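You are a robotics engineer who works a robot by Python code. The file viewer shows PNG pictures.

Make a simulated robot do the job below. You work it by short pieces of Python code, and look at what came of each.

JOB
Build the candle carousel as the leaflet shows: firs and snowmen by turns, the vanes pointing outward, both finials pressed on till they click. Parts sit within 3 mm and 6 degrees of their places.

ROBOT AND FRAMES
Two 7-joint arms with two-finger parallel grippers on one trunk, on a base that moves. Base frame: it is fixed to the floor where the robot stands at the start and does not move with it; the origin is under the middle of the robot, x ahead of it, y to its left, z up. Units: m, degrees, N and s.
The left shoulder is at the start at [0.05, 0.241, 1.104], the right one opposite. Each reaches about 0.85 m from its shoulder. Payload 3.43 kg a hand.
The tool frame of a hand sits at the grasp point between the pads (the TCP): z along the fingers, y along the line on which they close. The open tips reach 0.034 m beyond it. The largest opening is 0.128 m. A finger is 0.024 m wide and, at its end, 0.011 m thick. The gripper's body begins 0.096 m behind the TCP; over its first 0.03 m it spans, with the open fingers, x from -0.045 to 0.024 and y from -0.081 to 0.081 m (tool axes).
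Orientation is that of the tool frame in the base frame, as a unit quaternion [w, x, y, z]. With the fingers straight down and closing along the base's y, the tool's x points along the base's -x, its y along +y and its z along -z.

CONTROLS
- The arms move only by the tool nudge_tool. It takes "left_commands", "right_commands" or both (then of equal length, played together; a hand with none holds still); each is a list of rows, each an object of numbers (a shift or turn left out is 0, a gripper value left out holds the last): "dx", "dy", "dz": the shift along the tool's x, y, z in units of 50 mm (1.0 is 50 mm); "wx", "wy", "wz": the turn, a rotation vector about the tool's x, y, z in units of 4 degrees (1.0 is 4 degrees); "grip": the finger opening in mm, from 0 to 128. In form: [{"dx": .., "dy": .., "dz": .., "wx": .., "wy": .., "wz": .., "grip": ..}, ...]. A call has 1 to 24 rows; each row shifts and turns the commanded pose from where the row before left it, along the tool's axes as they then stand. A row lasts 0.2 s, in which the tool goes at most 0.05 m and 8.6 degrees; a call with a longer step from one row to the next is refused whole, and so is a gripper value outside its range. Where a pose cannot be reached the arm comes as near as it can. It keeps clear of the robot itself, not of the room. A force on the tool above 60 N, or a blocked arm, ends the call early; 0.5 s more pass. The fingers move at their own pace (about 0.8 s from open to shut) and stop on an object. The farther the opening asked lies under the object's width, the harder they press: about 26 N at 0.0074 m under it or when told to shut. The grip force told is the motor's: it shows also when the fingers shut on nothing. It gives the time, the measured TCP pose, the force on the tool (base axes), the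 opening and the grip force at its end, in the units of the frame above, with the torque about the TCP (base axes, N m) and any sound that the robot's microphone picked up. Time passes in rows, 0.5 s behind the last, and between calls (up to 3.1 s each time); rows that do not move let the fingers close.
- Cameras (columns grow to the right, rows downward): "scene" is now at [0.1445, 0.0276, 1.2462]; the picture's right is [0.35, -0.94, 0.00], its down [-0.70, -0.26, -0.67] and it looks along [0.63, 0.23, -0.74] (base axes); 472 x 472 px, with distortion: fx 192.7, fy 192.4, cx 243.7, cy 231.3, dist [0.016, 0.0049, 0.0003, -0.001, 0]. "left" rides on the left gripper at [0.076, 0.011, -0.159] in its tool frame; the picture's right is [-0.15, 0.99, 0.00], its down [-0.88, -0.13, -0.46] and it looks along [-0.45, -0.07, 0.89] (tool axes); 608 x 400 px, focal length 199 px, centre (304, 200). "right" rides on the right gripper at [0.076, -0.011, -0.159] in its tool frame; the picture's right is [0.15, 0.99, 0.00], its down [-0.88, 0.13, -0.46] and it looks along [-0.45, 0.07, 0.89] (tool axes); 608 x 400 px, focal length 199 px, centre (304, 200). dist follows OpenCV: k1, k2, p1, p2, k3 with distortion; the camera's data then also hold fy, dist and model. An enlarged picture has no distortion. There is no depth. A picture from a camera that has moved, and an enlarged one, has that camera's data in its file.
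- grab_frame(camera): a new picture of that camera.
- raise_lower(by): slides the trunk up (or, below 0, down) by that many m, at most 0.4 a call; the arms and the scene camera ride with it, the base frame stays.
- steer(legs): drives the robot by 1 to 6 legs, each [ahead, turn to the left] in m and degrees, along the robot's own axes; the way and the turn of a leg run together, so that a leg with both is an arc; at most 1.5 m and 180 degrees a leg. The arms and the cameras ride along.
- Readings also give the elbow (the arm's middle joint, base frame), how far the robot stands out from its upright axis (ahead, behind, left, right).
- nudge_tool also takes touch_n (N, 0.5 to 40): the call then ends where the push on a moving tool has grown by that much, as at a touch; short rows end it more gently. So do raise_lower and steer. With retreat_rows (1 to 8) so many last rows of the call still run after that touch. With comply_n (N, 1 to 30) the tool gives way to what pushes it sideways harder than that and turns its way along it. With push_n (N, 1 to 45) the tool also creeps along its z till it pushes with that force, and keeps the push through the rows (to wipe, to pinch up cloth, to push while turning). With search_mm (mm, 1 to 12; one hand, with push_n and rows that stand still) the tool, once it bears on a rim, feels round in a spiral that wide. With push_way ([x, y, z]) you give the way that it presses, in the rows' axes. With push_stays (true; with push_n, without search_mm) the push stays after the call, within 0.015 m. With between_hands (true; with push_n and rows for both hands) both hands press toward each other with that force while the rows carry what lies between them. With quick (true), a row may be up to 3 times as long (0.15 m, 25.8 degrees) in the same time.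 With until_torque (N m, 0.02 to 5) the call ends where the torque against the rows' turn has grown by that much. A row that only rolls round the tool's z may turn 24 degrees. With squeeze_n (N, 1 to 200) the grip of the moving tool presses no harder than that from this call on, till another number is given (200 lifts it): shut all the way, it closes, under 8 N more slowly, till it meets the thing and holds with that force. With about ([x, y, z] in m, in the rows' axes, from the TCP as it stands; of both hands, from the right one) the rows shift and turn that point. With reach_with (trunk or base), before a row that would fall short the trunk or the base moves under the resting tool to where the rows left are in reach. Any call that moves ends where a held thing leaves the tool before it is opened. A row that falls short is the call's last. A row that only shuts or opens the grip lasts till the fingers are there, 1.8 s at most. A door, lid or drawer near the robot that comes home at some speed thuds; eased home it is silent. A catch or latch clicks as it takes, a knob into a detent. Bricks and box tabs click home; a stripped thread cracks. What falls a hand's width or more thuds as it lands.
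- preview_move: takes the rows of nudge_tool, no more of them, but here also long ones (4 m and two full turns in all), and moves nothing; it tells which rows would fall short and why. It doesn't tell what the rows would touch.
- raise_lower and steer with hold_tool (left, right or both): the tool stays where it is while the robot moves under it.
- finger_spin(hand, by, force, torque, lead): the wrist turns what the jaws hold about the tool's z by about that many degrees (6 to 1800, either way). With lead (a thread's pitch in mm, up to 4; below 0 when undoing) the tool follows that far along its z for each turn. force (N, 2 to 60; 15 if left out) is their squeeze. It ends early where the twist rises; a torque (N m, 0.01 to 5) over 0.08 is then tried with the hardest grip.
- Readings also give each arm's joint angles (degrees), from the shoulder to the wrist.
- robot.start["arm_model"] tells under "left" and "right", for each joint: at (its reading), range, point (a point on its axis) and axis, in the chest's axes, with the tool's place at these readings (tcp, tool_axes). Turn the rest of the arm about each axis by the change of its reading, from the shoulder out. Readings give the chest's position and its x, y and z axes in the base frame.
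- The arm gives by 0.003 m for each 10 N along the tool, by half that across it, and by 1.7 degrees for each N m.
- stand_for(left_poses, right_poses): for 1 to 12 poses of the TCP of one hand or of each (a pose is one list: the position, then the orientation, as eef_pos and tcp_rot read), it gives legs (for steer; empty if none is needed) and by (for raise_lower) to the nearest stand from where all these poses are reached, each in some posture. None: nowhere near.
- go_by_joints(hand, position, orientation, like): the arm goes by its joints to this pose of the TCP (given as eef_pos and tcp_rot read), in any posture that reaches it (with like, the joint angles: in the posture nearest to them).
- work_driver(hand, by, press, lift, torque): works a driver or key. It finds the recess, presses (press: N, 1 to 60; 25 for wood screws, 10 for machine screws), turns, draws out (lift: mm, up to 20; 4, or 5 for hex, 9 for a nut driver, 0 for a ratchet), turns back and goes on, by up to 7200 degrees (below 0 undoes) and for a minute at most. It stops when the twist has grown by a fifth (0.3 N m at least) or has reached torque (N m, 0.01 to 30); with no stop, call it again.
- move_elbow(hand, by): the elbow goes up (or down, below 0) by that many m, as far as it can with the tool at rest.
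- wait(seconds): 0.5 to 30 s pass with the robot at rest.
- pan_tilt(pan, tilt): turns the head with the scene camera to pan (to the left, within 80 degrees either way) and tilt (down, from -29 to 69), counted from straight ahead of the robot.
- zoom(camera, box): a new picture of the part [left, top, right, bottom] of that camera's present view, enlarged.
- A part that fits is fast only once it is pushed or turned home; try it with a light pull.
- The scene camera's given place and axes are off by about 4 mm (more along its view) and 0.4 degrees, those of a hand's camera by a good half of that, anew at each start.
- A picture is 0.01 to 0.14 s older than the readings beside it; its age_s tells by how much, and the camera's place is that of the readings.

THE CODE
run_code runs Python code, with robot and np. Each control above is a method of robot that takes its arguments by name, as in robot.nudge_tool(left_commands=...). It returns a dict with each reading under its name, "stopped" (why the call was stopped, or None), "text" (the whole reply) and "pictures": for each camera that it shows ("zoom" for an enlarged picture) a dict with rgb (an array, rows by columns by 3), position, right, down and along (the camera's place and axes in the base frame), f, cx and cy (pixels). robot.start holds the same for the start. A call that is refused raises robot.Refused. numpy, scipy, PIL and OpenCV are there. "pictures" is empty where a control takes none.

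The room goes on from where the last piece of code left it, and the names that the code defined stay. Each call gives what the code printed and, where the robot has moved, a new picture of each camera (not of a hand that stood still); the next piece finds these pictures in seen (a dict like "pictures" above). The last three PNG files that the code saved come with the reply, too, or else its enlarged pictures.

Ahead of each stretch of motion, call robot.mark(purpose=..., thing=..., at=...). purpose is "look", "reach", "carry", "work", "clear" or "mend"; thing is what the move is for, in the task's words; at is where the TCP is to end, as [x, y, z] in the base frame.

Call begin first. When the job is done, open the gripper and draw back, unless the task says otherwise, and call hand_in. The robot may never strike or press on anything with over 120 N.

Request:
begin()

```text
The code runs in /workdir/runs/start0.
time_s: 0.0
left_eef_pos: [0.2905, 0.2336, 1.0523]
left_tcp_rot: [0.0, -0.001, 1.0, 0.0]
left_force: [-0.3, -0.8, -0.3]
left_torque: [0.01, 0.01, 0.01]
left_opening: 0.1279
left_finger_force: 0.1
left_joint angles: [-21.4, 124.3, 54.3, 128.2, -48.2, 89.9, -119.4]
left_elbow: [0.1314, 0.4895, 1.2741]
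right_eef_pos: [0.4001, -0.3933, 1.0732]
right_tcp_rot: [0.0, 0.0, 1.0, 0.001]
right_force: [-0.2, -0.3, -0.7]
right_torque: [0.0, 0.0, 0.02]
right_opening: 0.1279
right_finger_force: 0.1
right_joint angles: [-14.5, 125.9, 26.5, 97.3, 125.4, -93.0, 21.3]
right_elbow: [0.1135, -0.4849, 1.2799]
trunk travel left (down, up): [-0.275, 0.126]
robot x, y, heading: [0.0004, -0.0022, 0.1]
stands out: [0.444, 0.28, 0.556, 0.559]
chest position: [0.0003, -0.0009, 1.1044]
chest axes: [[1.0, 0.0, 0.0], [0.0, 1.0, 0.0], [0.0, 0.0, 1.0]]
head pan, tilt: [20.3, 48.1]
at 0 s; pictures: scene, right, left
```

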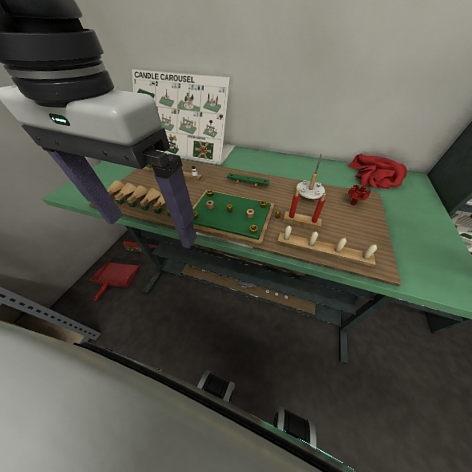

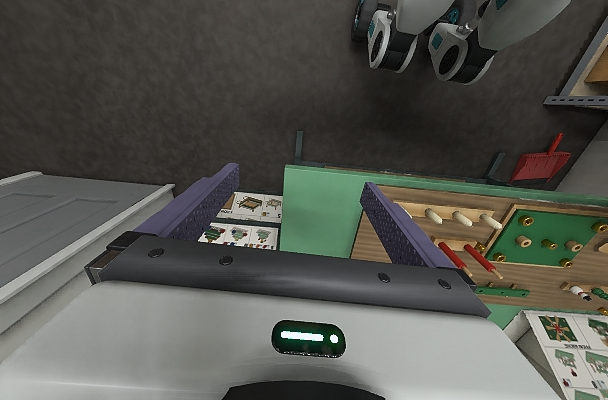

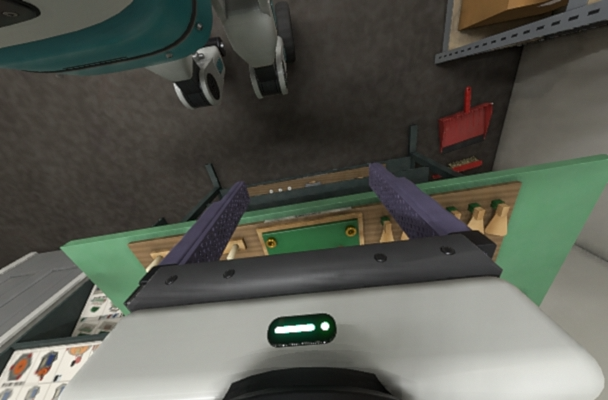

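```python
import numpy as np, cv2
from PIL import Image
print(robot.start.keys())
print({k:(v if k!='rgb' else v.shape) for k,v in robot.start['pictures']['scene'].items()})
print(robot.start['arm_model'])
def Z(cam,box,name):
    r=robot.zoom(camera=cam,box=box)
    p=r['pictures']['zoom']
    Image.fromarray(p['rgb']).save(name+'.png')
    return p
z1=Z('scene',[125,62,235,172],'z1')
z2=Z('scene',[170,150,290,270],'z2')
z3=Z('scene',[270,150,390,270],'z3')
print({k:(v if k!='rgb' else v.shape) for k,v in z1.items()})
```

```text
dict_keys(['stopped', 'text', 'time_s', 'left_eef_pos', 'left_tcp_rot', 'left_force', 'left_torque', 'left_opening', 'left_finger_force', 'left_joint angles', 'left_elbow', 'right_eef_pos', 'right_tcp_rot', 'right_force', 'right_torque', 'right_opening', 'right_finger_force', 'right_joint angles', 'right_elbow', 'trunk travel left (down, up)', 'robot x, y, heading', 'stands out', 'chest position', 'chest axes', 'head pan, tilt', 'pictures', 'arm_model'])
{'position': array([0.1445, 0.0276, 1.2462]), 'right': array([ 0.3474, -0.9377,  0.    ]), 'down': array([-0.6982, -0.2587, -0.6676]), 'along': array([ 0.626 ,  0.2319, -0.7445]), 'f': 192.7, 'cx': 243.7, 'cy': 231.3, 'fy': 192.4, 'dist': array([ 0.016 ,  0.0049,  0.0003, -0.001 ,  0.    ]), 'model': 'radial', 'age_s': 0.023, 'rgb': (472, 472, 3)}
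{'left': {'at': [-21.38, 124.32, 54.26, 128.19, -48.21, 89.86, -119.39], 'range': [[-66.0, 170.0], [-23.0, 147.0], [-147.0, 147.0], [2.0, 144.0], [-164.0, 164.0], [-115.0, 115.0], [-172.0, 172.0]], 'point': [[0.05, 0.1768, 0.0], [0.05, 0.2412, 0.0], [0.0691, 0.318, 0.0488], [0.1295, 0.488, 0.171], [0.1897, 0.4118, 0.1842], [0.2902, 0.2343, 0.1839], [0.2903, 0.2342, 0.1289]], 'axis': [[0.0, -1.0, 0.0], [0.9312, 0.0, -0.3646], [-0.2055, -0.8259, -0.5249], [0.5799, 0.3293, -0.7452], [-0.4925, 0.8703, 0.0013], [0.8703, 0.4925, 0.0005], [-0.001, 0.0007, 1.0]], 'slides': [False, False, False, False, False, False, False], 'tcp': [0.2905, 0.2341, -0.0521], 'tool_axes': [[-1.0, -0.0021, -0.001], [-0.0021, 1.0, -0.0008], [0.001, -0.0007, -1.0]]}, 'right': {'at': [-14.49, 125.89, 26.5, 97.26, 125.42, -93.04, 21.26], 'range': [[-66.0, 170.0], [-23.0, 147.0], [-147.0, 147.0], [2.0, 144.0], [-164.0, 164.0], [-115.0, 115.0], [-172.0, 172.0]], 'point': [[0.05, -0.1767, 0.0], [0.05, -0.2411, 0.0], [0.0636, -0.3165, 0.0528], [0.1146, -0.4871, 0.1785], [0.2093, -0.4677, 0.1952], [0.3992, -0.3939, 0.2061], [0.3992, -0.3939, 0.1511]], 'axis': [[0.0, -1.0, 0.0], [-0.9682, 0.0, 0.2502], [0.1467, -0.8101, 0.5676], [-0.2506, 0.5246, 0.8136], [0.9307, 0.3619, 0.0533], [0.3624, -0.932, 0.0002], [0.0003, -0.0001, -1.0]], 'slides': [False, False, False, False, False, False, False], 'tcp': [0.3992, -0.3939, -0.0299], 'tool_axes': [[-1.0, 0.0002, -0.0003], [0.0002, 1.0, -0.0001], [0.0003, -0.0001, -1.0]]}}
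{'position': array([0.1445, 0.0276, 1.2462]), 'right': array([ 0.3474, -0.9377,  0.    ]), 'down': array([-0.6982, -0.2587, -0.6676]), 'along': array([ 0.626 ,  0.2319, -0.7445]), 'f': 834.5, 'cx': 508.6, 'cy': 725.4, 'age_s': 0.023, 'rgb': (472, 472, 3)}
at 0 s; pictures: z1.png, z2.png, z3.png
```

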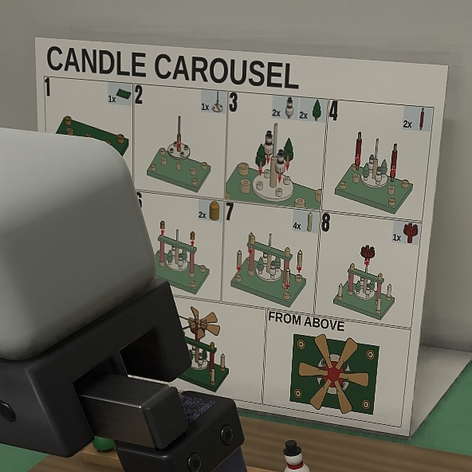

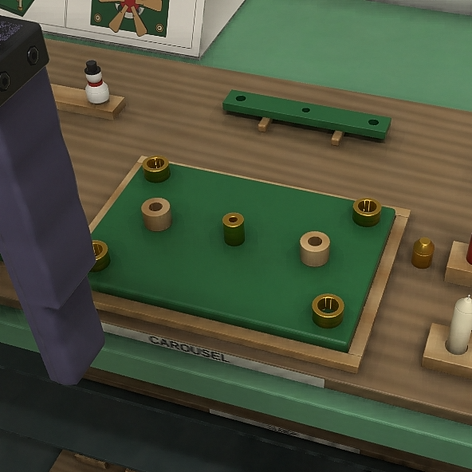

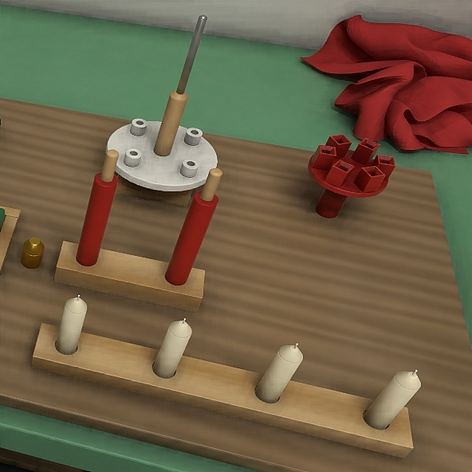

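```python
z1=Z('scene',[150,75,228,153],'z1')
z2=Z('scene',[160,105,228,173],'z2')
z3=Z('scene',[95,150,205,260],'z3')
```

```text
at 0 s; pictures: z1.png, z2.png, z3.png
```

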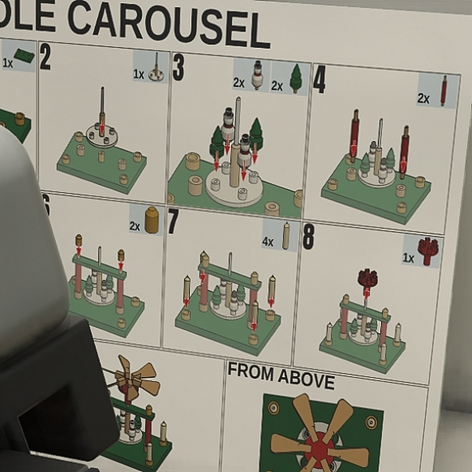

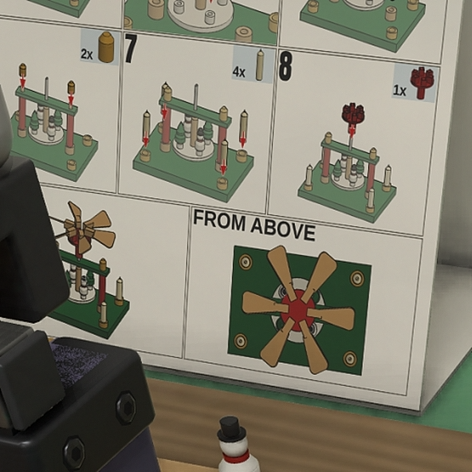

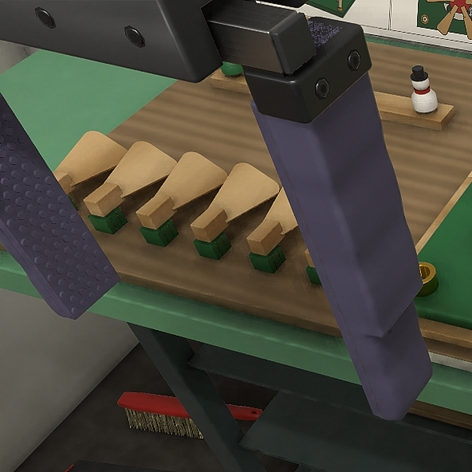

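```python
from scipy.spatial.transform import Rotation as Rot
def ray(p,u,v):
    if 'dist' in p and p.get('dist') is not None:
        K=np.array([[p['f'],0,p['cx']],[0,p.get('fy',p['f']),p['cy']],[0,0,1]])
        x,y=cv2.undistortPoints(np.array([[[u,v]]],float),K,np.array(p['dist']))[0,0]
    else:
        x=(u-p['cx'])/p['f']; y=(v-p['cy'])/p['f']
    d=np.array(p['along'])+x*np.array(p['right'])+y*np.array(p['down'])
    return np.array(p['position']),d/np.linalg.norm(d)
def onz(p,u,v,z):
    o,d=ray(p,u,v); return o+d*(z-o[2])/d[2]
def tri(*obs):
    A=np.zeros((3,3));b=np.zeros(3);R=[]
    for p,u,v in obs:
        o,d=ray(p,u,v);M=np.eye(3)-np.outer(d,d);A+=M;b+=M@o;R.append((M,o))
    X=np.linalg.solve(A,b)
    return X,[round(float(np.linalg.norm(M@(X-o))*1000),1) for M,o in R]
def proj(p,X):
    r=np.array(X,float)-p['position'];z=r@p['along']
    x=r@p['right']/z;y=r@p['down']/z
    if 'dist' in p and p.get('dist') is not None:
        k1,k2,p1,p2,k3=p['dist'];r2=x*x+y*y;s=1+k1*r2+k2*r2*r2+k3*r2**3
        x,y=x*s+2*p1*x*y+p2*(r2+2*x*x),y*s+p1*(r2+2*y*y)+2*p2*x*y
    return np.array([p['cx']+p['f']*x,p['cy']+p.get('fy',p['f'])*y])
np.set_printoptions(precision=4,suppress=True)
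r1=Z('right',[480,190,608,290],'z1')
r2=Z('right',[385,185,515,290],'z2')
l1=Z('left',[245,185,385,275],'z3')
for q in (r1,r2,l1): print({k:(v if k!='rgb' else v.shape) for k,v in q.items()})
```

```text
{'position': array([ 0.3225, -0.4045,  1.2338]), 'right': array([-0.1453,  0.9894, -0.0004]), 'down': array([0.8805, 0.1295, 0.456 ]), 'along': array([ 0.4512,  0.0659, -0.89  ]), 'f': 795.1, 'cx': -608.0, 'cy': 40.0, 'age_s': 0.05, 'rgb': (400, 608, 3)}
{'position': array([ 0.3225, -0.4045,  1.2338]), 'right': array([-0.1453,  0.9894, -0.0004]), 'down': array([0.8805, 0.1295, 0.456 ]), 'along': array([ 0.4512,  0.0659, -0.89  ]), 'f': 757.2, 'cx': -252.2, 'cy': 57.1, 'age_s': 0.05, 'rgb': (400, 608, 3)}
{'position': array([0.2153, 0.2459, 1.2122]), 'right': array([ 0.1449,  0.9894, -0.0009]), 'down': array([ 0.8802, -0.1285,  0.4569]), 'along': array([ 0.452 , -0.0669, -0.8895]), 'f': 863.2, 'cx': 256.2, 'cy': 69.7, 'age_s': 0.034, 'rgb': (400, 608, 3)}
at 0 s; pictures: z1.png, z2.png, z3.png
```

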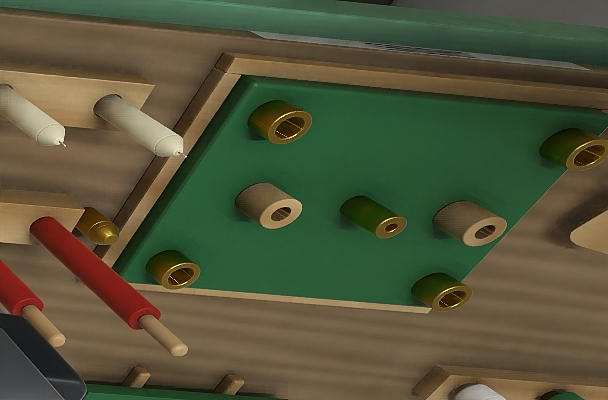

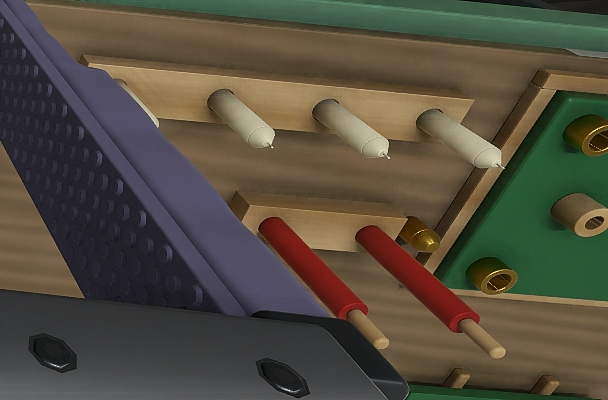

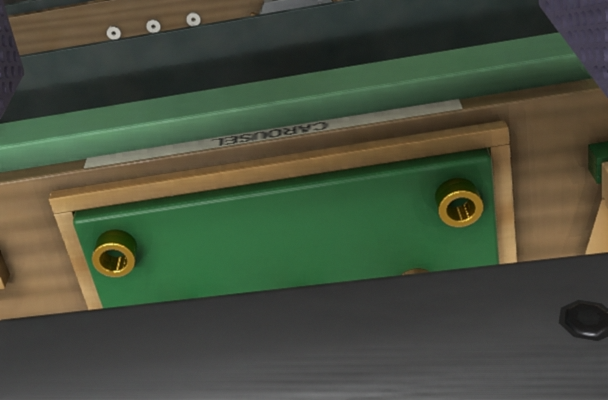

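```python
s1=Z('scene',[170,150,290,270],'z1')
print('FR',tri((s1,328,304),(r1,289,127),(l1,113,259)), tri((s1,328,304),(r1,289,127)),tri((r1,289,127),(l1,113,259)))
print('FL',tri((r1,586,155),(l1,461,209)))
print('BR',tri((s1,367,207),(r1,180,276)))
print('BL',tri((s1,156,164),(r1,450,297)))
print('C',tri((s1,233,219),(r1,390,227)))
print('SL',tri((s1,156,207),(r1,484,231)))
print('SR',tri((s1,315,241),(r1,280,213)))
s2=Z('scene',[270,150,390,270],'z2')
print('pillarL top',tri((s2,111,152),(r2,498,352)))
print('pillarR top',tri((s2,216,171),(r2,382,342)))
print('candle1 wick',tri((s2,79,295),(r2,504,167)))
print('candle2 wick',tri((s2,185,317),(r2,390,157)))
print('candle3 wick',tri((s2,298,343),(r2,273,148)))
print('finial',tri((s2,35,240),(r2,433,245)))
r3=Z('right',[500,265,608,335],'z3')
```

```text
FR (array([0.4938, 0.129 , 0.8584]), [1.0, 0.5, 0.7]) (array([0.493 , 0.1278, 0.8595]), [0.3, 0.3]) (array([0.4938, 0.1297, 0.8584]), [0.1, 0.1])
FL (array([0.4866, 0.3094, 0.8592]), [0.4, 0.4])
BR (array([0.6034, 0.132 , 0.8598]), [0.6, 0.6])
BL (array([0.5963, 0.3145, 0.8586]), [0.1, 0.1])
C (array([0.5451, 0.2217, 0.8671]), [0.2, 0.2])
SL (array([0.542 , 0.2862, 0.8629]), [0.4, 0.4])
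SR (array([0.5471, 0.1562, 0.8636]), [0.2, 0.2])
pillarL top (array([0.5868, 0.041 , 0.9446]), [0.5, 0.5])
pillarR top (array([ 0.5878, -0.026 ,  0.9459]), [0.5, 0.5])
candle1 wick (array([0.5005, 0.0363, 0.8948]), [0.5, 0.5])
candle2 wick (array([ 0.503 , -0.0295,  0.896 ]), [0.2, 0.2])
candle3 wick (array([ 0.5055, -0.0955,  0.8966]), [1.0, 1.0])
finial (array([0.5853, 0.08  , 0.8552]), [0.5, 0.5])
at 0 s; pictures: z1.png, z2.png, z3.png
```

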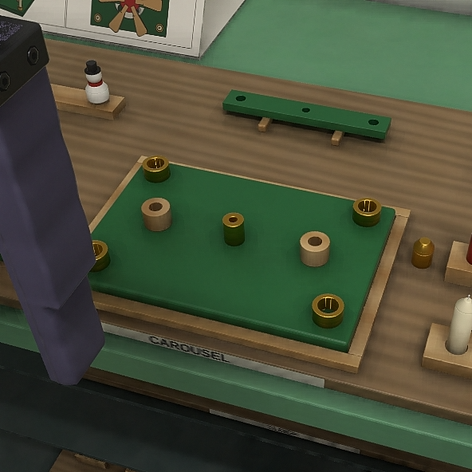

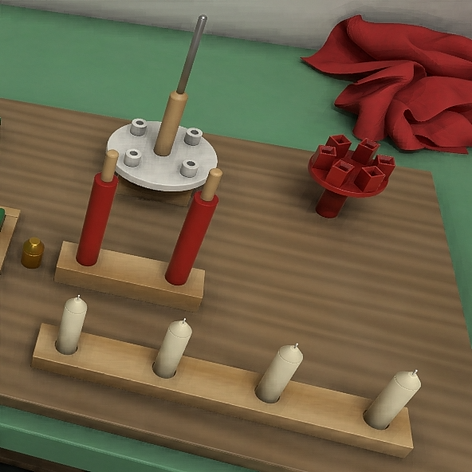

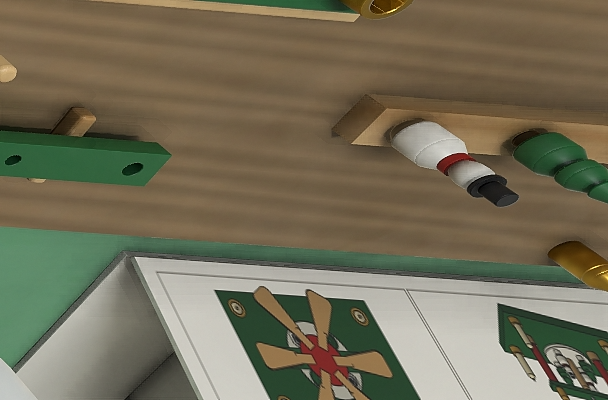

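```python
S0=robot.start['pictures']['scene'];L0=robot.start['pictures']['left'];R0=robot.start['pictures']['right']
for nm,uv,z in [('table FL',(42,200),0.825),('table FR',(466,320),0.825),('board FR',(400,285),0.83),('wheelL',(217,373),0.1),('wheelR',(295,412),0.1),('footR',(344,362),0.0),('footL',(145,292),0.0),('dustpan',(97,300),0.0)]:
    print(nm,onz(S0,*uv,z))
for nm,uv,z in [('table FR',(62,246),0.825),('wheelL',(268,97),0.1),('wheelR',(196,107),0.1),('footR',(209,165),0.0),('footL',(413,126),0.0),('shelf corner',(436,63),0.0),('dustpan',(468,88),0)]:
    print('L',nm,onz(L0,*uv,z))
print(tri((S0,344,362),(L0,209,165),(R0,300,131)))
print(tri((S0,145,292),(L0,413,126),(R0,499,153)))
print('shelf corner',tri((L0,436,62),(R0,545,102),(S0,98,338)))
print('tableFR',tri((L0,62,246),(R0,285,165)))
print('wheel',tri((L0,268,97),(R0,460,83),(S0,217,373)),tri((L0,196,107),(R0,388,71),(S0,295,412)))
a=Z('scene',[100,220,400,472],'z1')
b=Z('left',[100,0,608,260],'z2')
c=Z('left',[375,175,535,280],'z3')
```

```text
table FL [0.3969 0.8393 0.825 ]
table FR [ 0.4286 -0.3495  0.825 ]
board FR [ 0.4638 -0.2374  0.83  ]
wheelL [0.2097 0.1873 0.1   ]
wheelR [ 0.2066 -0.1851  0.1   ]
footR [ 0.4966 -0.4155  0.    ]
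footL [0.4464 0.8475 0.    ]
dustpan [0.2974 1.1012 0.    ]
L table FR [ 0.4524 -0.3977  0.825 ]
L wheelL [0.1854 0.0686 0.1   ]
L wheelR [ 0.1765 -0.3031  0.1   ]
L footR [ 0.5001 -0.4006  0.    ]
L footL [0.4484 0.8444 0.    ]
L shelf corner [0.1566 0.9286 0.    ]
L dustpan [0.2952 1.1138 0.    ]
(array([ 0.4976, -0.406 ,  0.0019]), [8.6, 6.3, 2.8])
(array([ 0.449 ,  0.8513, -0.0106]), [2.7, 2.1, 1.7])
shelf corner (array([ 0.1429,  0.93  , -0.0112]), [9.6, 5.2, 14.0])
tableFR (array([ 0.461 , -0.4268,  0.8071]), [2.1, 2.1])
wheel (array([0.194 , 0.1297, 0.4332]), [7.9, 5.1, 11.6]) (array([ 0.1921, -0.1318,  0.431 ]), [8.1, 7.6, 8.6])
at 0 s; pictures: z1.png, z2.png, z3.png
```

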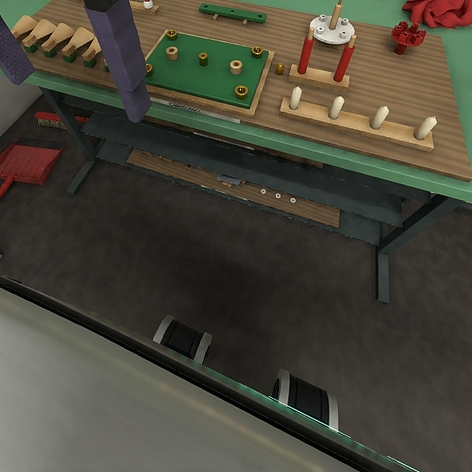

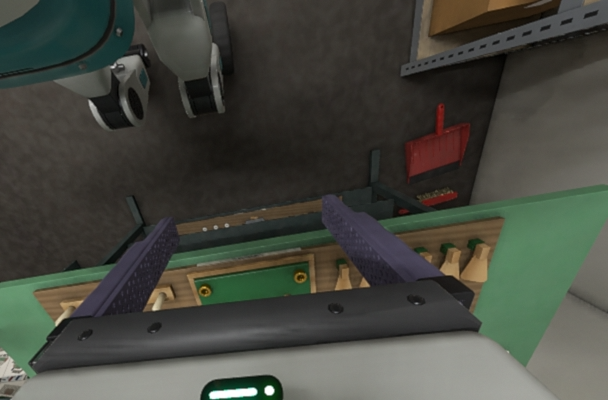

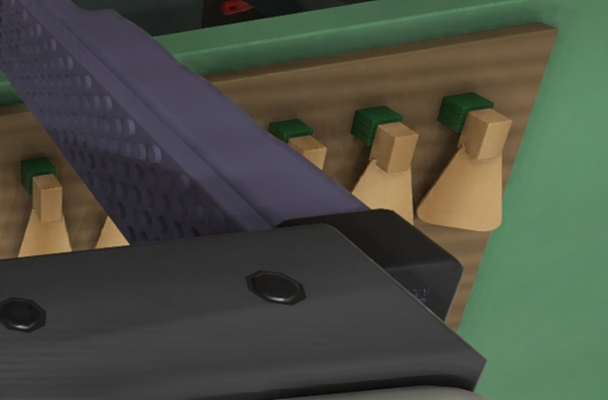

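```python
print('beam holeL',tri((s1,241,98),(r3,132,168)),'holeC',tri((s1,305,110),(r3,12,160)))
print('snowman top',tri((s1,92,64),(r3,508,199)))
print('leaflet corner BR',onz(S0,222,164,0.825), 'top', onz(S0,230,77,1.0),onz(S0,230,77,1.05),onz(S0,230,77,1.1))
print('finial2',onz(r3,565,255,0.83))
print('hub foot',onz(s2,328,212,0.83))
print('tt stand',onz(s2,160,195,0.83))
for u,v in [(465,108),(376,122),(292,130),(36,168)]: print('vane block',onz(c,u,v,0.84))
print('board corner', onz(c,558,28,0.83))
a=Z('scene',[285,145,345,215],'z1')
b=Z('scene',[338,172,382,216],'z2')
c2=Z('scene',[100,170,170,240],'z3')
```

```text
beam holeL (array([0.7277, 0.2926, 0.849 ]), [0.4, 0.4]) holeC (array([0.7315, 0.2293, 0.8481]), [0.1, 0.1])
snowman top (array([0.6863, 0.4232, 0.8815]), [0.4, 0.4])
leaflet corner BR [0.8286 0.3796 0.825 ] top [1.4663 0.6023 1.    ] [1.1979 0.4856 1.05  ] [0.9294 0.3689 1.1   ]
finial2 [0.7782 0.6149 0.83  ]
hub foot [ 0.7347 -0.1402  0.83  ]
tt stand [ 0.7084 -0.0042  0.83  ]
vane block [0.4714 0.6226 0.84  ]
vane block [0.4736 0.5757 0.84  ]
vane block [0.4722 0.5298 0.84  ]
vane block [0.4771 0.3873 0.84  ]
board corner [0.4337 0.6682 0.83  ]
at 0 s; pictures: z1.png, z2.png, z3.png
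```

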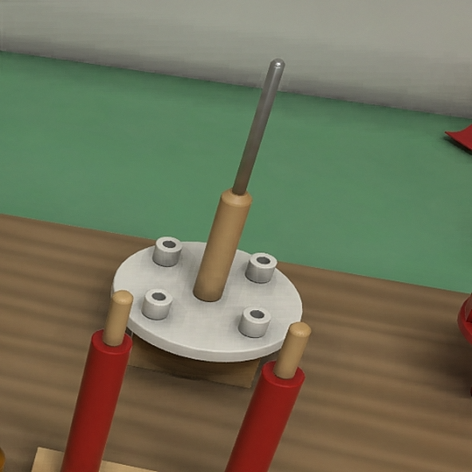

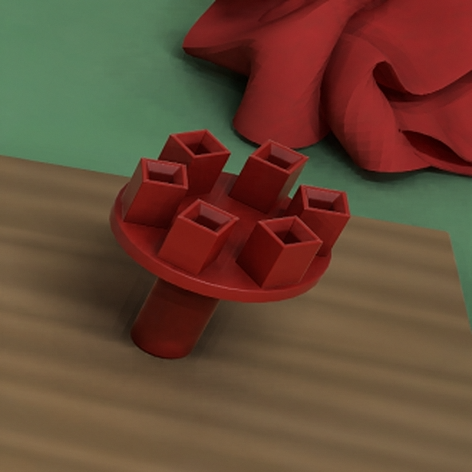

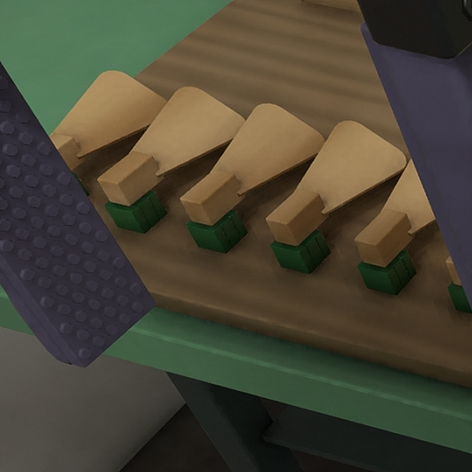

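```python
def Rdown(yaw):  # fingers down, yaw about base z (0: tool x = -base x)
    return Rot.from_euler('z',yaw,degrees=True)*Rot.from_quat([0,1,0,0])
def q_of(R):
    x,y,z,w=R.as_quat(); return [w,x,y,z]
def R_of(q): return Rot.from_quat([q[1],q[2],q[3],q[0]])
def pose(p,yaw): return list(map(float,p))+list(map(float,q_of(Rdown(yaw))))
Lp=[pose((0.778,0.615,0.875),0),pose((0.686,0.42,0.9),0),pose((0.68,0.6,0.9),0),pose((0.48,0.39,0.89),0),pose((0.48,0.62,0.89),0),pose((0.545,0.222,1.09),0),pose((0.545,0.222,1.09),90),pose((0.545,0.222,1.09),-90),pose((0.545,0.222,1.09),180),pose((0.545,0.222,0.93),0)]
Rp=[pose((0.735,-0.14,0.9),0),pose((0.70,0.0,0.95),0),pose((0.73,0.23,0.87),90),pose((0.505,-0.16,0.9),0),pose((0.545,0.222,1.09),0),pose((0.596,0.3145,0.92),0),pose((0.487,0.31,0.92),0),pose((0.542,0.286,1.0),0)]
print(robot.stand_for(left_poses=Lp,right_poses=Rp))
```

```text
{'stopped': None, 'text': 'legs: [[0.0, 45.0], [0.3182, 0.0], [0.0, -45.0]]\nby: 0.1', 'legs': [[0.0, 45.0], [0.3182, 0.0], [0.0, -45.0]], 'by': 0.1, 'pictures': {}}
at 0 s; pictures: scene
```

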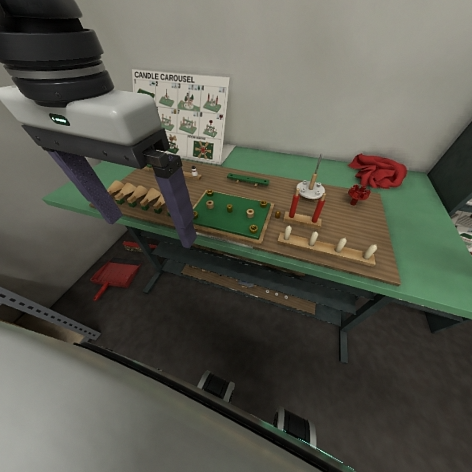

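```python
from scipy.optimize import least_squares
AM=robot.start['arm_model']
def fk(hand,q,chest=(0,0,0),hd=0):
    m=AM[hand];R=np.eye(3);t=np.zeros(3);pts=[]
    for i in range(7):
        a=np.array(m['axis'][i]);a=a/np.linalg.norm(a);p=np.array(m['point'][i])
        pts.append(R@p+t)
        Ri=Rot.from_rotvec(a*np.radians(q[i]-m['at'][i])).as_matrix()
        t=R@(p-Ri@p)+t;R=R@Ri
    C=Rot.from_euler('z',hd,degrees=True).as_matrix()
    P=C@(R@np.array(m['tcp'])+t)+np.array(chest)
    return P,Rot.from_matrix(C@R@np.array(m['tool_axes']).T),[C@x+np.array(chest) for x in pts]
def ik(hand,p,R,q0,chest,hd):
    rg=np.array(AM[hand]['range']);q0=np.clip(q0,rg[:,0]+1.1,rg[:,1]-1.1)
    def f(q):
        P,RR,_=fk(hand,q,chest,hd)
        return np.r_[(P-p)*1000,(RR*R.inv()).as_rotvec()*200,(q-q0)*0.01]
    s=least_squares(f,q0,bounds=(rg[:,0]+1,rg[:,1]-1))
    return s.x,np.linalg.norm(f(s.x)[:6])
for hand,PP in(('left',Lp),('right',Rp)):
    for P in PP:
        q,e=ik(hand,np.array(P[:3]),R_of(P[3:]),np.array(AM[hand]['at']),(0.195,0.222,1.19),2)
        print(hand,np.round(P[:3],3),np.round(q),round(e,1))
```

```text
left [0.778 0.615 0.875] [ -65.  146.   25.   71.  -47.   48. -171.] 35.0
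left [0.686 0.42  0.9  ] [ -65.  146.   46.   99.  -72.   55. -130.] 25.3
left [0.68 0.6  0.9 ] [ -65.  131.   41.   88.  -70.   63. -155.] 0.0
left [0.48 0.39 0.89] [-65. 144.  48. 137. -95.  58. -87.] 0.0
left [0.48 0.62 0.89] [ -14.  113.  -13.  130.  -89.   55. -142.] 0.0
left [0.545 0.222 1.09 ] [-65. 146.  89. 120. -67.  75. -96.] 74.0
left [0.545 0.222 1.09 ] [-65. 146.  89. 120. -67.  75.  -6.] 74.0
left [0.545 0.222 1.09 ] [ -65.  146.   91.  126.  -73.   74. -171.] 83.2
left [0.545 0.222 1.09 ] [-65. 146.  89. 120. -67.  75.  84.] 74.0
left [0.545 0.222 0.93 ] [-65. 146.  62. 128. -83.  49. -95.] 93.6
right [ 0.735 -0.14   0.9  ] [-63. 139.  31.  78. 123. -58.  18.] 0.0
right [0.7  0.   0.95] [-58. 146.  41.  94. 118. -62.  43.] 0.0
right [0.73 0.23 0.87] [-65. 146.  49. 108. 101. -36. -23.] 142.7
right [ 0.505 -0.16   0.9  ] [ -9. 114. -17. 130.  93. -56.  39.] 0.0
right [0.545 0.222 1.09 ] [-65. 146.  89. 119. 114. -79.  87.] 58.2
right [0.596 0.314 0.92 ] [-65. 146.  60. 123.  97. -40.  85.] 149.5
right [0.487 0.31  0.92 ] [-65. 146.  62. 135.  94. -42.  98.] 140.2
right [0.542 0.286 1.   ] [-65. 146.  74. 126. 104. -56.  90.] 105.9
at 0 s; pictures: none, as the robot has not moved
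```

```python
import time
def _rv(a,th):
    K=np.array([[0,-a[2],a[1]],[a[2],0,-a[0]],[-a[1],a[0],0]]);return np.eye(3)+np.sin(th)*K+(1-np.cos(th))*K@K
_M={h:dict(a=[np.array(x)/np.linalg.norm(x) for x in AM[h]['axis']],p=[np.array(x) for x in AM[h]['point']],at=np.array(AM[h]['at']),rg=np.array(AM[h]['range']),tcp=np.array(AM[h]['tcp']),T=np.array(AM[h]['tool_axes']).T) for h in AM}
def fkj(hand,q):
    m=_M[hand];R=np.eye(3);t=np.zeros(3);pts=[];ax=[]
    for i in range(7):
        a=m['a'][i];p=m['p'][i];pts.append(R@p+t);ax.append(R@a)
        Ri=_rv(a,np.radians(q[i]-m['at'][i]));t=R@(p-Ri@p)+t;R=R@Ri
    P=R@m['tcp']+t
    J=np.array([np.r_[np.cross(ax[i],P-pts[i]),ax[i]*0.2] for i in range(7)]).T
    return P,R@m['T'],J,pts
def ik(hand,p,R,q0,chest,hd,n=150):
    C=Rot.from_euler('z',hd,degrees=True);p=C.inv().apply(np.array(p)-np.array(chest));Rm=(C.inv()*R).as_matrix()
    rg=_M[hand]['rg'];q=np.clip(np.array(q0,float),rg[:,0]+2,rg[:,1]-2)
    for k in range(n):
        P,RR,J,pts=fkj(hand,q)
        e=np.r_[p-P,Rot.from_matrix(Rm@RR.T).as_rotvec()*0.2]
        if np.linalg.norm(e)<2e-4:break
        for _ in range(3):
            dq=np.degrees(J.T@np.linalg.solve(J@J.T+1e-4*np.eye(6),e))
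            bad=((q<=rg[:,0]+2.01)&(dq<0))|((q>=rg[:,1]-2.01)&(dq>0))
            if not bad.any():break
            J[:,bad]=0
        dq*=min(1,10/max(abs(dq).max(),1e-9))
        q=np.clip(q+dq,rg[:,0]+2,rg[:,1]-2)
    return q,np.linalg.norm(e)*1000,C.apply(pts[3])+np.array(chest)
seeds={'left':[[80,45,-80,90,0,0,0],[90,45,90,90,-90,90,-90],[90,45,-90,90,90,90,0],[90,45,-90,90,-90,-90,0],[90,45,90,90,90,-90,0]]}
seeds['right']=seeds['left']
for hand,PP in(('left',Lp),('right',Rp)):
    for sd in seeds[hand][1:]:
        print(hand,'seed',sd)
        for P in PP:
            q,e,el=ik(hand,P[:3],R_of(P[3:]),sd,(0.195,0.222,1.19),2)
            print('  ',np.round(P[:3],3),np.round(q),round(e,1),np.round(el,2))
```

```text
left seed [90, 45, 90, 90, -90, 90, -90]
   [0.778 0.615 0.875] [  74.   38.  -73.   51. -104.   88. -170.] 0.1 [0.48 0.65 1.13]
   [0.686 0.42  0.9  ] [  56.   29.  -51.   91. -120.  109. -135.] 0.0 [0.47 0.61 1.05]
   [0.68 0.6  0.9 ] [  45.   44.  -30.   88. -124.  111. -161.] 0.0 [0.41 0.68 1.04]
   [0.48 0.39 0.89] [-64. 145.  47. 137. -94.  56. -87.] 0.0 [0.47 0.64 1.29]
   [0.48 0.62 0.89] [ -21.   75.   15.  130. -105.   94. -148.] 0.0 [0.22 0.76 1.11]
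   [0.545 0.222 1.09 ] [ 92.   8. -67. 102. -83. 113. -86.] 0.0 [0.54 0.5  1.21]
   [0.545 0.222 1.09 ] [-64. 145.  88. 121. -66.  73.  -7.] 77.4 [0.47 0.63 1.31]
   [0.545 0.222 1.09 ] [  92.    7.  -66.  105.  -84.  113. -170.] 15.7 [0.55 0.5  1.21]
   [0.545 0.222 1.09 ] [ 168.  -20. -145.  104. -162.  -53. -154.] 40.8 [0.32 0.35 1.47]
   [0.545 0.222 0.93 ] [  63.    8.  -68.  107. -112.  113.  -92.] 0.0 [0.51 0.5  1.06]
left seed [90, 45, -90, 90, 90, 90, 0]
   [0.778 0.615 0.875] [ 82.  39. -91.  51.  89. -82.  11.] 0.0 [0.48 0.65 1.16]
   [0.686 0.42  0.9  ] [ 118.   21. -144.   91.  124.  -51.   43.] 0.0 [0.5  0.57 1.32]
   [0.68 0.6  0.9 ] [-54. 145.  17.  88. 132. -49.  15.] 0.0 [0.45 0.65 1.32]
   [0.48 0.39 0.89] [-40. 145.  -1. 142. 162.   2.  -8.] 98.5 [0.41 0.65 1.37]
   [0.48 0.62 0.89] [-26. 140. -17. 130. 110. -27.  30.] 0.1 [0.35 0.67 1.39]
   [0.545 0.222 1.09 ] [ 155.   -4. -133.  102.  162.  -59.   53.] 0.0 [0.38 0.43 1.46]
   [0.545 0.222 1.09 ] [  5. -21. -46. 138. 154. 113. -67.] 173.9 [0.28 0.34 0.91]
   [0.545 0.222 1.09 ] [  5. -21. -46. 138. 154. 113. 113.] 173.9 [0.28 0.34 0.91]
   [0.545 0.222 1.09 ] [  5. -21. -46. 138. 154. 113.  23.] 173.9 [0.28 0.34 0.91]
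   [0.545 0.222 0.93 ] [ 142.  -19. -143.  107.  162.  -33.   53.] 0.0 [0.43 0.36 1.41]
left seed [90, 45, -90, 90, -90, -90, 0]
   [0.778 0.615 0.875] [  58.    5.   20.   51.  -15. -107.  -22.] 0.1 [0.51 0.51 1.04]
   [0.686 0.42  0.9  ] [  32.  -21.    8.   95.  -27. -113.  -13.] 50.6 [0.41 0.36 0.95]
   [0.68 0.6  0.9 ] [  55.  -18.   49.   88.  -53. -113.  -51.] 0.0 [0.49 0.39 1.03]
   [0.48 0.39 0.89] [ -17.  -21.  -21.  142.  -35. -113.   -9.] 64.4 [0.17 0.34 0.91]
   [0.48 0.62 0.89] [  60.  -21.   76.  124.  -68. -113.  -98.] 32.8 [0.5  0.38 1.04]
   [0.545 0.222 1.09 ] [   5.  -21.  -46.  138.  -26. -113.   23.] 173.9 [0.28 0.34 0.91]
   [0.545 0.222 1.09 ] [   5.  -21.  -46.  138.  -26. -113.  113.] 173.9 [0.28 0.34 0.91]
   [0.545 0.222 1.09 ] [   5.  -21.  -46.  138.  -26. -113.  -67.] 173.9 [0.28 0.34 0.91]
   [0.545 0.222 1.09 ] [ 134.    9. -110.  102.  132.  -73. -104.] 0.0 [0.46 0.5  1.4 ]
   [0.545 0.222 0.93 ] [   0.  -21.  -38.  123.  -23. -113.   22.] 88.7 [0.26 0.34 0.91]
left seed [90, 45, 90, 90, 90, -90, 0]
   [0.778 0.615 0.875] [ 73.  -7. 145.   4. 162. -79.  17.] 182.5 [0.53 0.45 1.09]
   [0.686 0.42  0.9  ] [  75.  -21.  145.    4.  162. -113.   15.] 224.7 [0.52 0.37 1.1 ]
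   [0.68 0.6  0.9 ] [114. -16. 137.  88.  60.  55. 125.] 0.0 [0.52 0.4  1.3 ]
   [0.48 0.39 0.89] [165.  58. 145. 142. 162.  -6. -37.] 159.8 [0.28 0.74 1.33]
   [0.48 0.62 0.89] [157.  32. 145. 134. 162.  -8. -29.] 41.7 [0.34 0.64 1.42]
   [0.545 0.222 1.09 ] [  89.  -21.  145.    4.  162. -113.    7.] 396.2 [0.53 0.37 1.17]
   [0.545 0.222 1.09 ] [ 168.  -21.  145.  101.  162. -113.   45.] 492.7 [0.32 0.37 1.47]
   [0.545 0.222 1.09 ] [  92.    8.  -67.  102.   97. -113.    4.] 0.0 [0.54 0.5  1.21]
   [0.545 0.222 1.09 ] [  92.    8.  -66.  102.   97. -113.  -86.] 0.0 [0.54 0.5  1.21]
   [0.545 0.222 0.93 ] [ 108.  -21.  145.    4.  162. -113.   36.] 511.0 [0.52 0.37 1.26]
right seed [90, 45, 90, 90, -90, 90, -90]
   [ 0.735 -0.14   0.9  ] [  50.   41.  -30.   78. -128.  110. -164.] 0.0 [ 0.46 -0.2   1.05]
   [0.7  0.   0.95] [ -59.  145.   43.   94.  -64.   63. -136.] 0.0 [ 0.49 -0.18  1.31]
   [0.73 0.23 0.87] [ 106.   10. -127.   89.  -97.   53. -170.] 107.1 [ 0.55 -0.02  1.3 ]
   [ 0.505 -0.16   0.9  ] [ -31.   79.   25.  130. -102.   91. -143.] 0.0 [ 0.25 -0.32  1.14]
   [0.545 0.222 1.09 ] [ 91.  12. -66. 106. -82. 113. -82.] 0.0 [ 0.56 -0.05  1.21]
   [0.596 0.314 0.92 ] [  62.   -6.  -64.   85. -123.  112. -101.] 0.0 [0.53 0.04 1.05]
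   [0.487 0.31  0.92 ] [  61.   -4.  -74.  105. -115.  113.  -79.] 0.0 [0.53 0.03 1.05]
   [0.542 0.286 1.   ] [  76.    1.  -69.  100. -101.  113.  -83.] 0.0 [0.56 0.01 1.12]
right seed [90, 45, -90, 90, 90, 90, 0]
   [ 0.735 -0.14   0.9  ] [-59. 145.  20.  78. 135. -53.  13.] 0.0 [ 0.49 -0.18  1.31]
   [0.7  0.   0.95] [-59. 145.  43.  94. 116. -63.  44.] 0.1 [ 0.49 -0.18  1.31]
   [0.73 0.23 0.87] [ 36. -21. -18.  78. 162. 111. 111.] 55.5 [0.43 0.11 0.97]
   [ 0.505 -0.16   0.9  ] [-25. 145. -27. 126. -31.  20. 170.] 24.8 [ 0.38 -0.2   1.41]
   [0.545 0.222 1.09 ] [ 157.   -1. -135.  106.  162.  -58.   55.] 0.0 [0.39 0.01 1.47]
   [0.596 0.314 0.92 ] [ 127.  -21. -140.   85.  151.  -46.   63.] 0.1 [0.48 0.11 1.35]
   [0.487 0.31  0.92 ] [  -3.  -21.  -51.  121.  158.  113. -141.] 83.0 [0.25 0.11 0.91]
   [0.542 0.286 1.   ] [ 147.  -16. -135.  100.  162.  -47.   60.] 0.0 [0.42 0.09 1.43]
right seed [90, 45, -90, 90, -90, -90, 0]
   [ 0.735 -0.14   0.9  ] [  56.  -11.   45.   78.  -46. -113.  -42.] 0.0 [0.52 0.04 1.03]
   [0.7  0.   0.95] [  39.  -21.   18.   97.  -36. -113.  -23.] 71.3 [0.45 0.1  0.98]
   [0.73 0.23 0.87] [  47.  -21.  -14.   62.   -4. -113.  -64.] 0.0 [0.47 0.11 1.01]
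   [ 0.505 -0.16   0.9  ] [  61.  -21.   75.  125.  -70. -113.  -95.] 28.5 [0.51 0.08 1.05]
   [0.545 0.222 1.09 ] [   2.  -21.  -46.  142.  -33. -113.   21.] 174.4 [0.27 0.11 0.91]
   [0.596 0.314 0.92 ] [  61.   -6.  -63.   85.   56. -113.   79.] 0.0 [0.52 0.04 1.05]
   [0.487 0.31  0.92 ] [  -3.  -21.  -51.  121.  -22. -113.   39.] 83.0 [0.25 0.11 0.91]
   [0.542 0.286 1.   ] [   7.  -21.  -44.  124.  -17. -113.   35.] 124.8 [0.3  0.11 0.91]
right seed [90, 45, 90, 90, 90, -90, 0]
   [ 0.735 -0.14   0.9  ] [110. -12. 134.  78.  58.  59. 133.] 0.0 [0.54 0.04 1.28]
   [0.7  0.   0.95] [  79.  -21.  145.    4.  162. -113.   17.] 218.5 [0.54 0.09 1.12]
   [0.73 0.23 0.87] [  58.   -3.  -48.   62.   40. -106.  -43.] 0.1 [0.52 0.02 1.04]
   [ 0.505 -0.16   0.9  ] [158.  30. 145. 134. 162. -10. -25.] 36.5 [ 0.37 -0.18  1.43]
   [0.545 0.222 1.09 ] [  89.  -21.  145.    4.  162. -113.   11.] 381.9 [0.54 0.09 1.17]
   [0.596 0.314 0.92 ] [  71.  -21.  145.    4.  162. -113.   21.] 396.0 [0.52 0.09 1.08]
   [0.487 0.31  0.92 ] [ 114.  -21.  145.    4.  162. -113.   42.] 613.4 [0.52 0.09 1.29]
   [0.542 0.286 1.   ] [  82.  -21.  145.    4.  162. -113.   20.] 408.5 [0.53 0.09 1.12]
at 0 s; pictures: none, as the robot has not moved
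```

```python
robot.mark(purpose='reach',thing='the carousel parts on the table',at=[0.60,-0.16,1.16])
r=robot.raise_lower(by=0.09);print(r['stopped'])
r=robot.steer(legs=[[0,57],[0.205,0],[0.10,-55]]);print(r['stopped'])
r=robot.pan_tilt(pan=0,tilt=60);print(r['text'])
```

```text
None
None
time_s: 9.8
left_eef_pos: [0.4695, 0.4692, 1.1421]
left_tcp_rot: [0.001, -0.025, 1.0, 0.0]
left_force: [-0.5, 0.1, 0.0]
left_torque: [0.01, 0.01, -0.03]
left_opening: 0.1279
left_finger_force: 0.0
left_joint angles: [-21.5, 124.3, 54.3, 128.3, -48.3, 89.8, -119.3]
left_elbow: [0.2971, 0.7146, 1.3666]
right_eef_pos: [0.6078, -0.1518, 1.1637]
right_tcp_rot: [-0.001, -0.022, 1.0, 0.0]
right_force: [1.1, 0.3, 0.0]
right_torque: [-0.01, 0.02, -0.01]
right_opening: 0.1279
right_finger_force: 0.0
right_joint angles: [-14.6, 125.8, 26.6, 97.3, 125.3, -93.0, 21.4]
right_elbow: [0.33, -0.2588, 1.3723]
trunk travel left (down, up): [-0.365, 0.036]
robot x, y, heading: [0.1913, 0.2192, 2.6]
stands out: [0.444, 0.28, 0.556, 0.559]
chest position: [0.1914, 0.2233, 1.1932]
chest axes: [[0.9989, 0.046, 0.0], [-0.046, 0.9989, 0.0], [0.0, 0.0, 1.0]]
head pan, tilt: [-0.1, 60.0]
at 10 s; pictures: scene, right, left
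```

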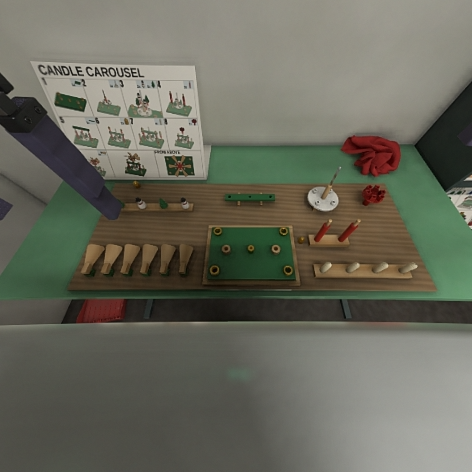

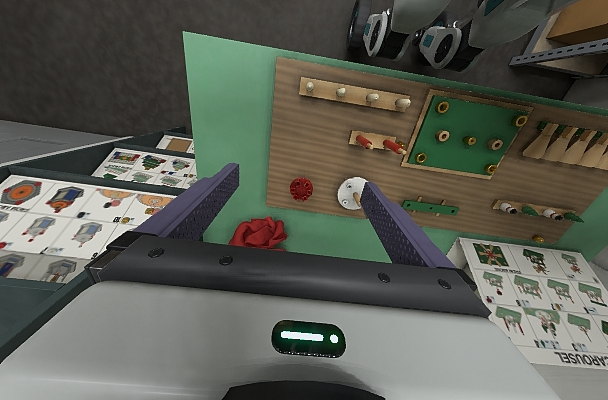

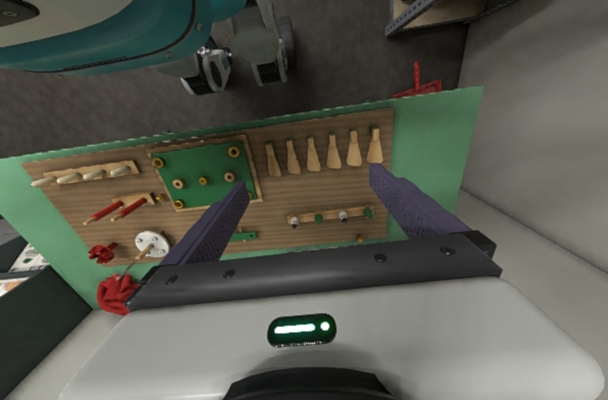

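```python
S1=seen['scene'];L1=seen['left'];R1=seen['right']
a=Z('scene',[28,58,128,158],'z1')
b=Z('scene',[110,62,200,152],'z2')
c=Z('scene',[70,110,160,200],'z3')
```

```text
at 10 s; pictures: z1.png, z2.png, z3.png
```

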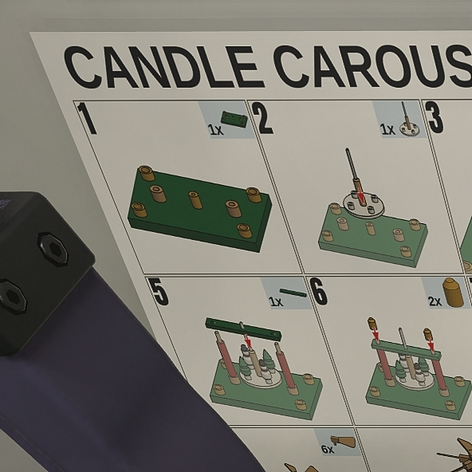

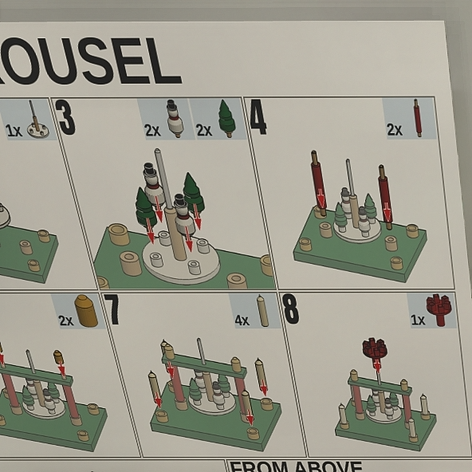

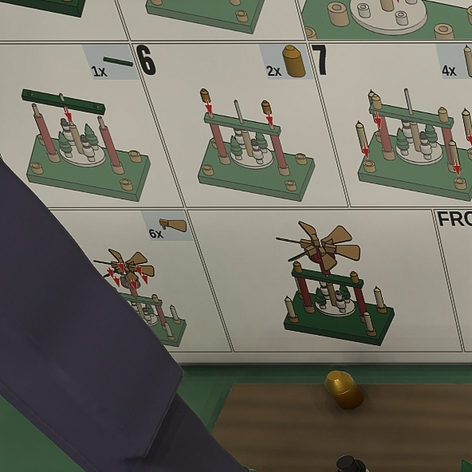

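```python
a=Z('scene',[82,148,112,178],'z1')
b=Z('scene',[120,150,150,180],'z2')
c=Z('scene',[160,148,200,188],'z3')
```

```text
at 10 s; pictures: z1.png, z2.png, z3.png
```

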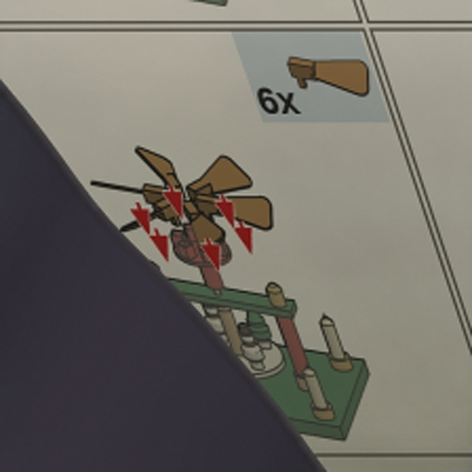

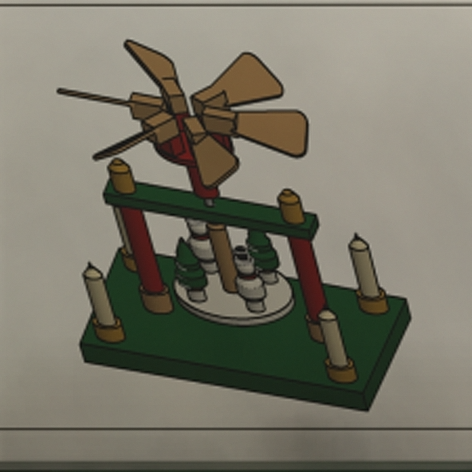

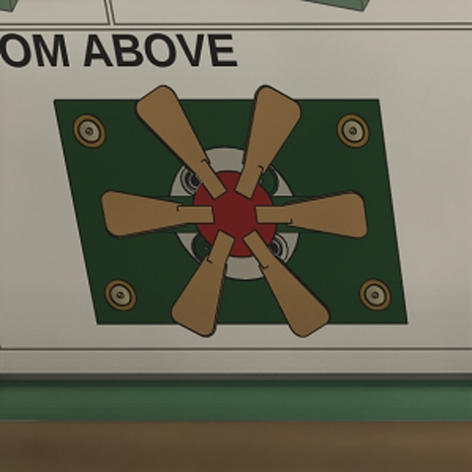

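```python
def ZZ(cam,box): return robot.zoom(camera=cam,box=[float(x) for x in box])['pictures']['zoom']
def save(img,name): Image.fromarray(img).save(name+'.png')
fr1=ZZ('right',[170,150,271,216.4]);fr2=ZZ('right',[340,168,441,234.4])
fl1=ZZ('left',[168,168,269,234.4]);fl2=ZZ('left',[340,150,441,216.4])
def br(im,g=0.6): return (255*(im/255.)**g).astype(np.uint8)
save(br(np.hstack([fr1['rgb'],fr2['rgb']])),'z1');save(br(np.hstack([fl1['rgb'],fl2['rgb']])),'z2')
RS=r
for h,pp in(('right',(fr1,fr2)),('left',(fl1,fl2))):
    P=np.array(RS[h+'_eef_pos']);R=R_of(RS[h+'_tcp_rot'])
    for p,sy in zip(pp,(-1,1)):
        print(h,sy,p['f'],p['cx'],p['cy'],[proj(p,P+R.apply([x,sy*y,0.034])).round(1) for x in(0.012,-0.012) for y in (0.064,0.075)])
    print(R.inv().apply(p['position']-P),R.inv().apply(p['along']),R.inv().apply(p['right']))
print(RS['left_eef_pos'],RS['left_tcp_rot'],RS['left_joint angles'])
```

```text
right -1 1196.5 806.7 301.1 [array([429.9,  71.4]), array([362.2,  61.7]), array([429. , 204.9]), array([364.8, 196.1])]
right 1 1196.5 -216.7 192.8 [array([158.1,  70.7]), array([219.8,  79.6]), array([119.8, 193.5]), array([178.5, 201.5])]
[ 0.0768 -0.0109 -0.1587] [-0.4509  0.0678  0.8901] [ 0.1482  0.989  -0.0002]
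left -1 1196.5 818.7 192.8 [array([442.5,  64.7]), array([380.8,  73.5]), array([481., 188.]), array([422.2, 196. ])]
left 1 1196.5 -216.7 301.1 [array([160.7,  65.4]), array([228.6,  55.6]), array([161.5, 199.6]), array([225.9, 190.9])]
[ 0.0756  0.0112 -0.1588] [-0.4505 -0.0691  0.8901] [-0.1479  0.9889  0.0019]
[0.4695, 0.4692, 1.1421] [0.001, -0.025, 1.0, 0.0] [-21.5, 124.3, 54.3, 128.3, -48.3, 89.8, -119.3]
at 10 s; pictures: z1.png, z2.png
```

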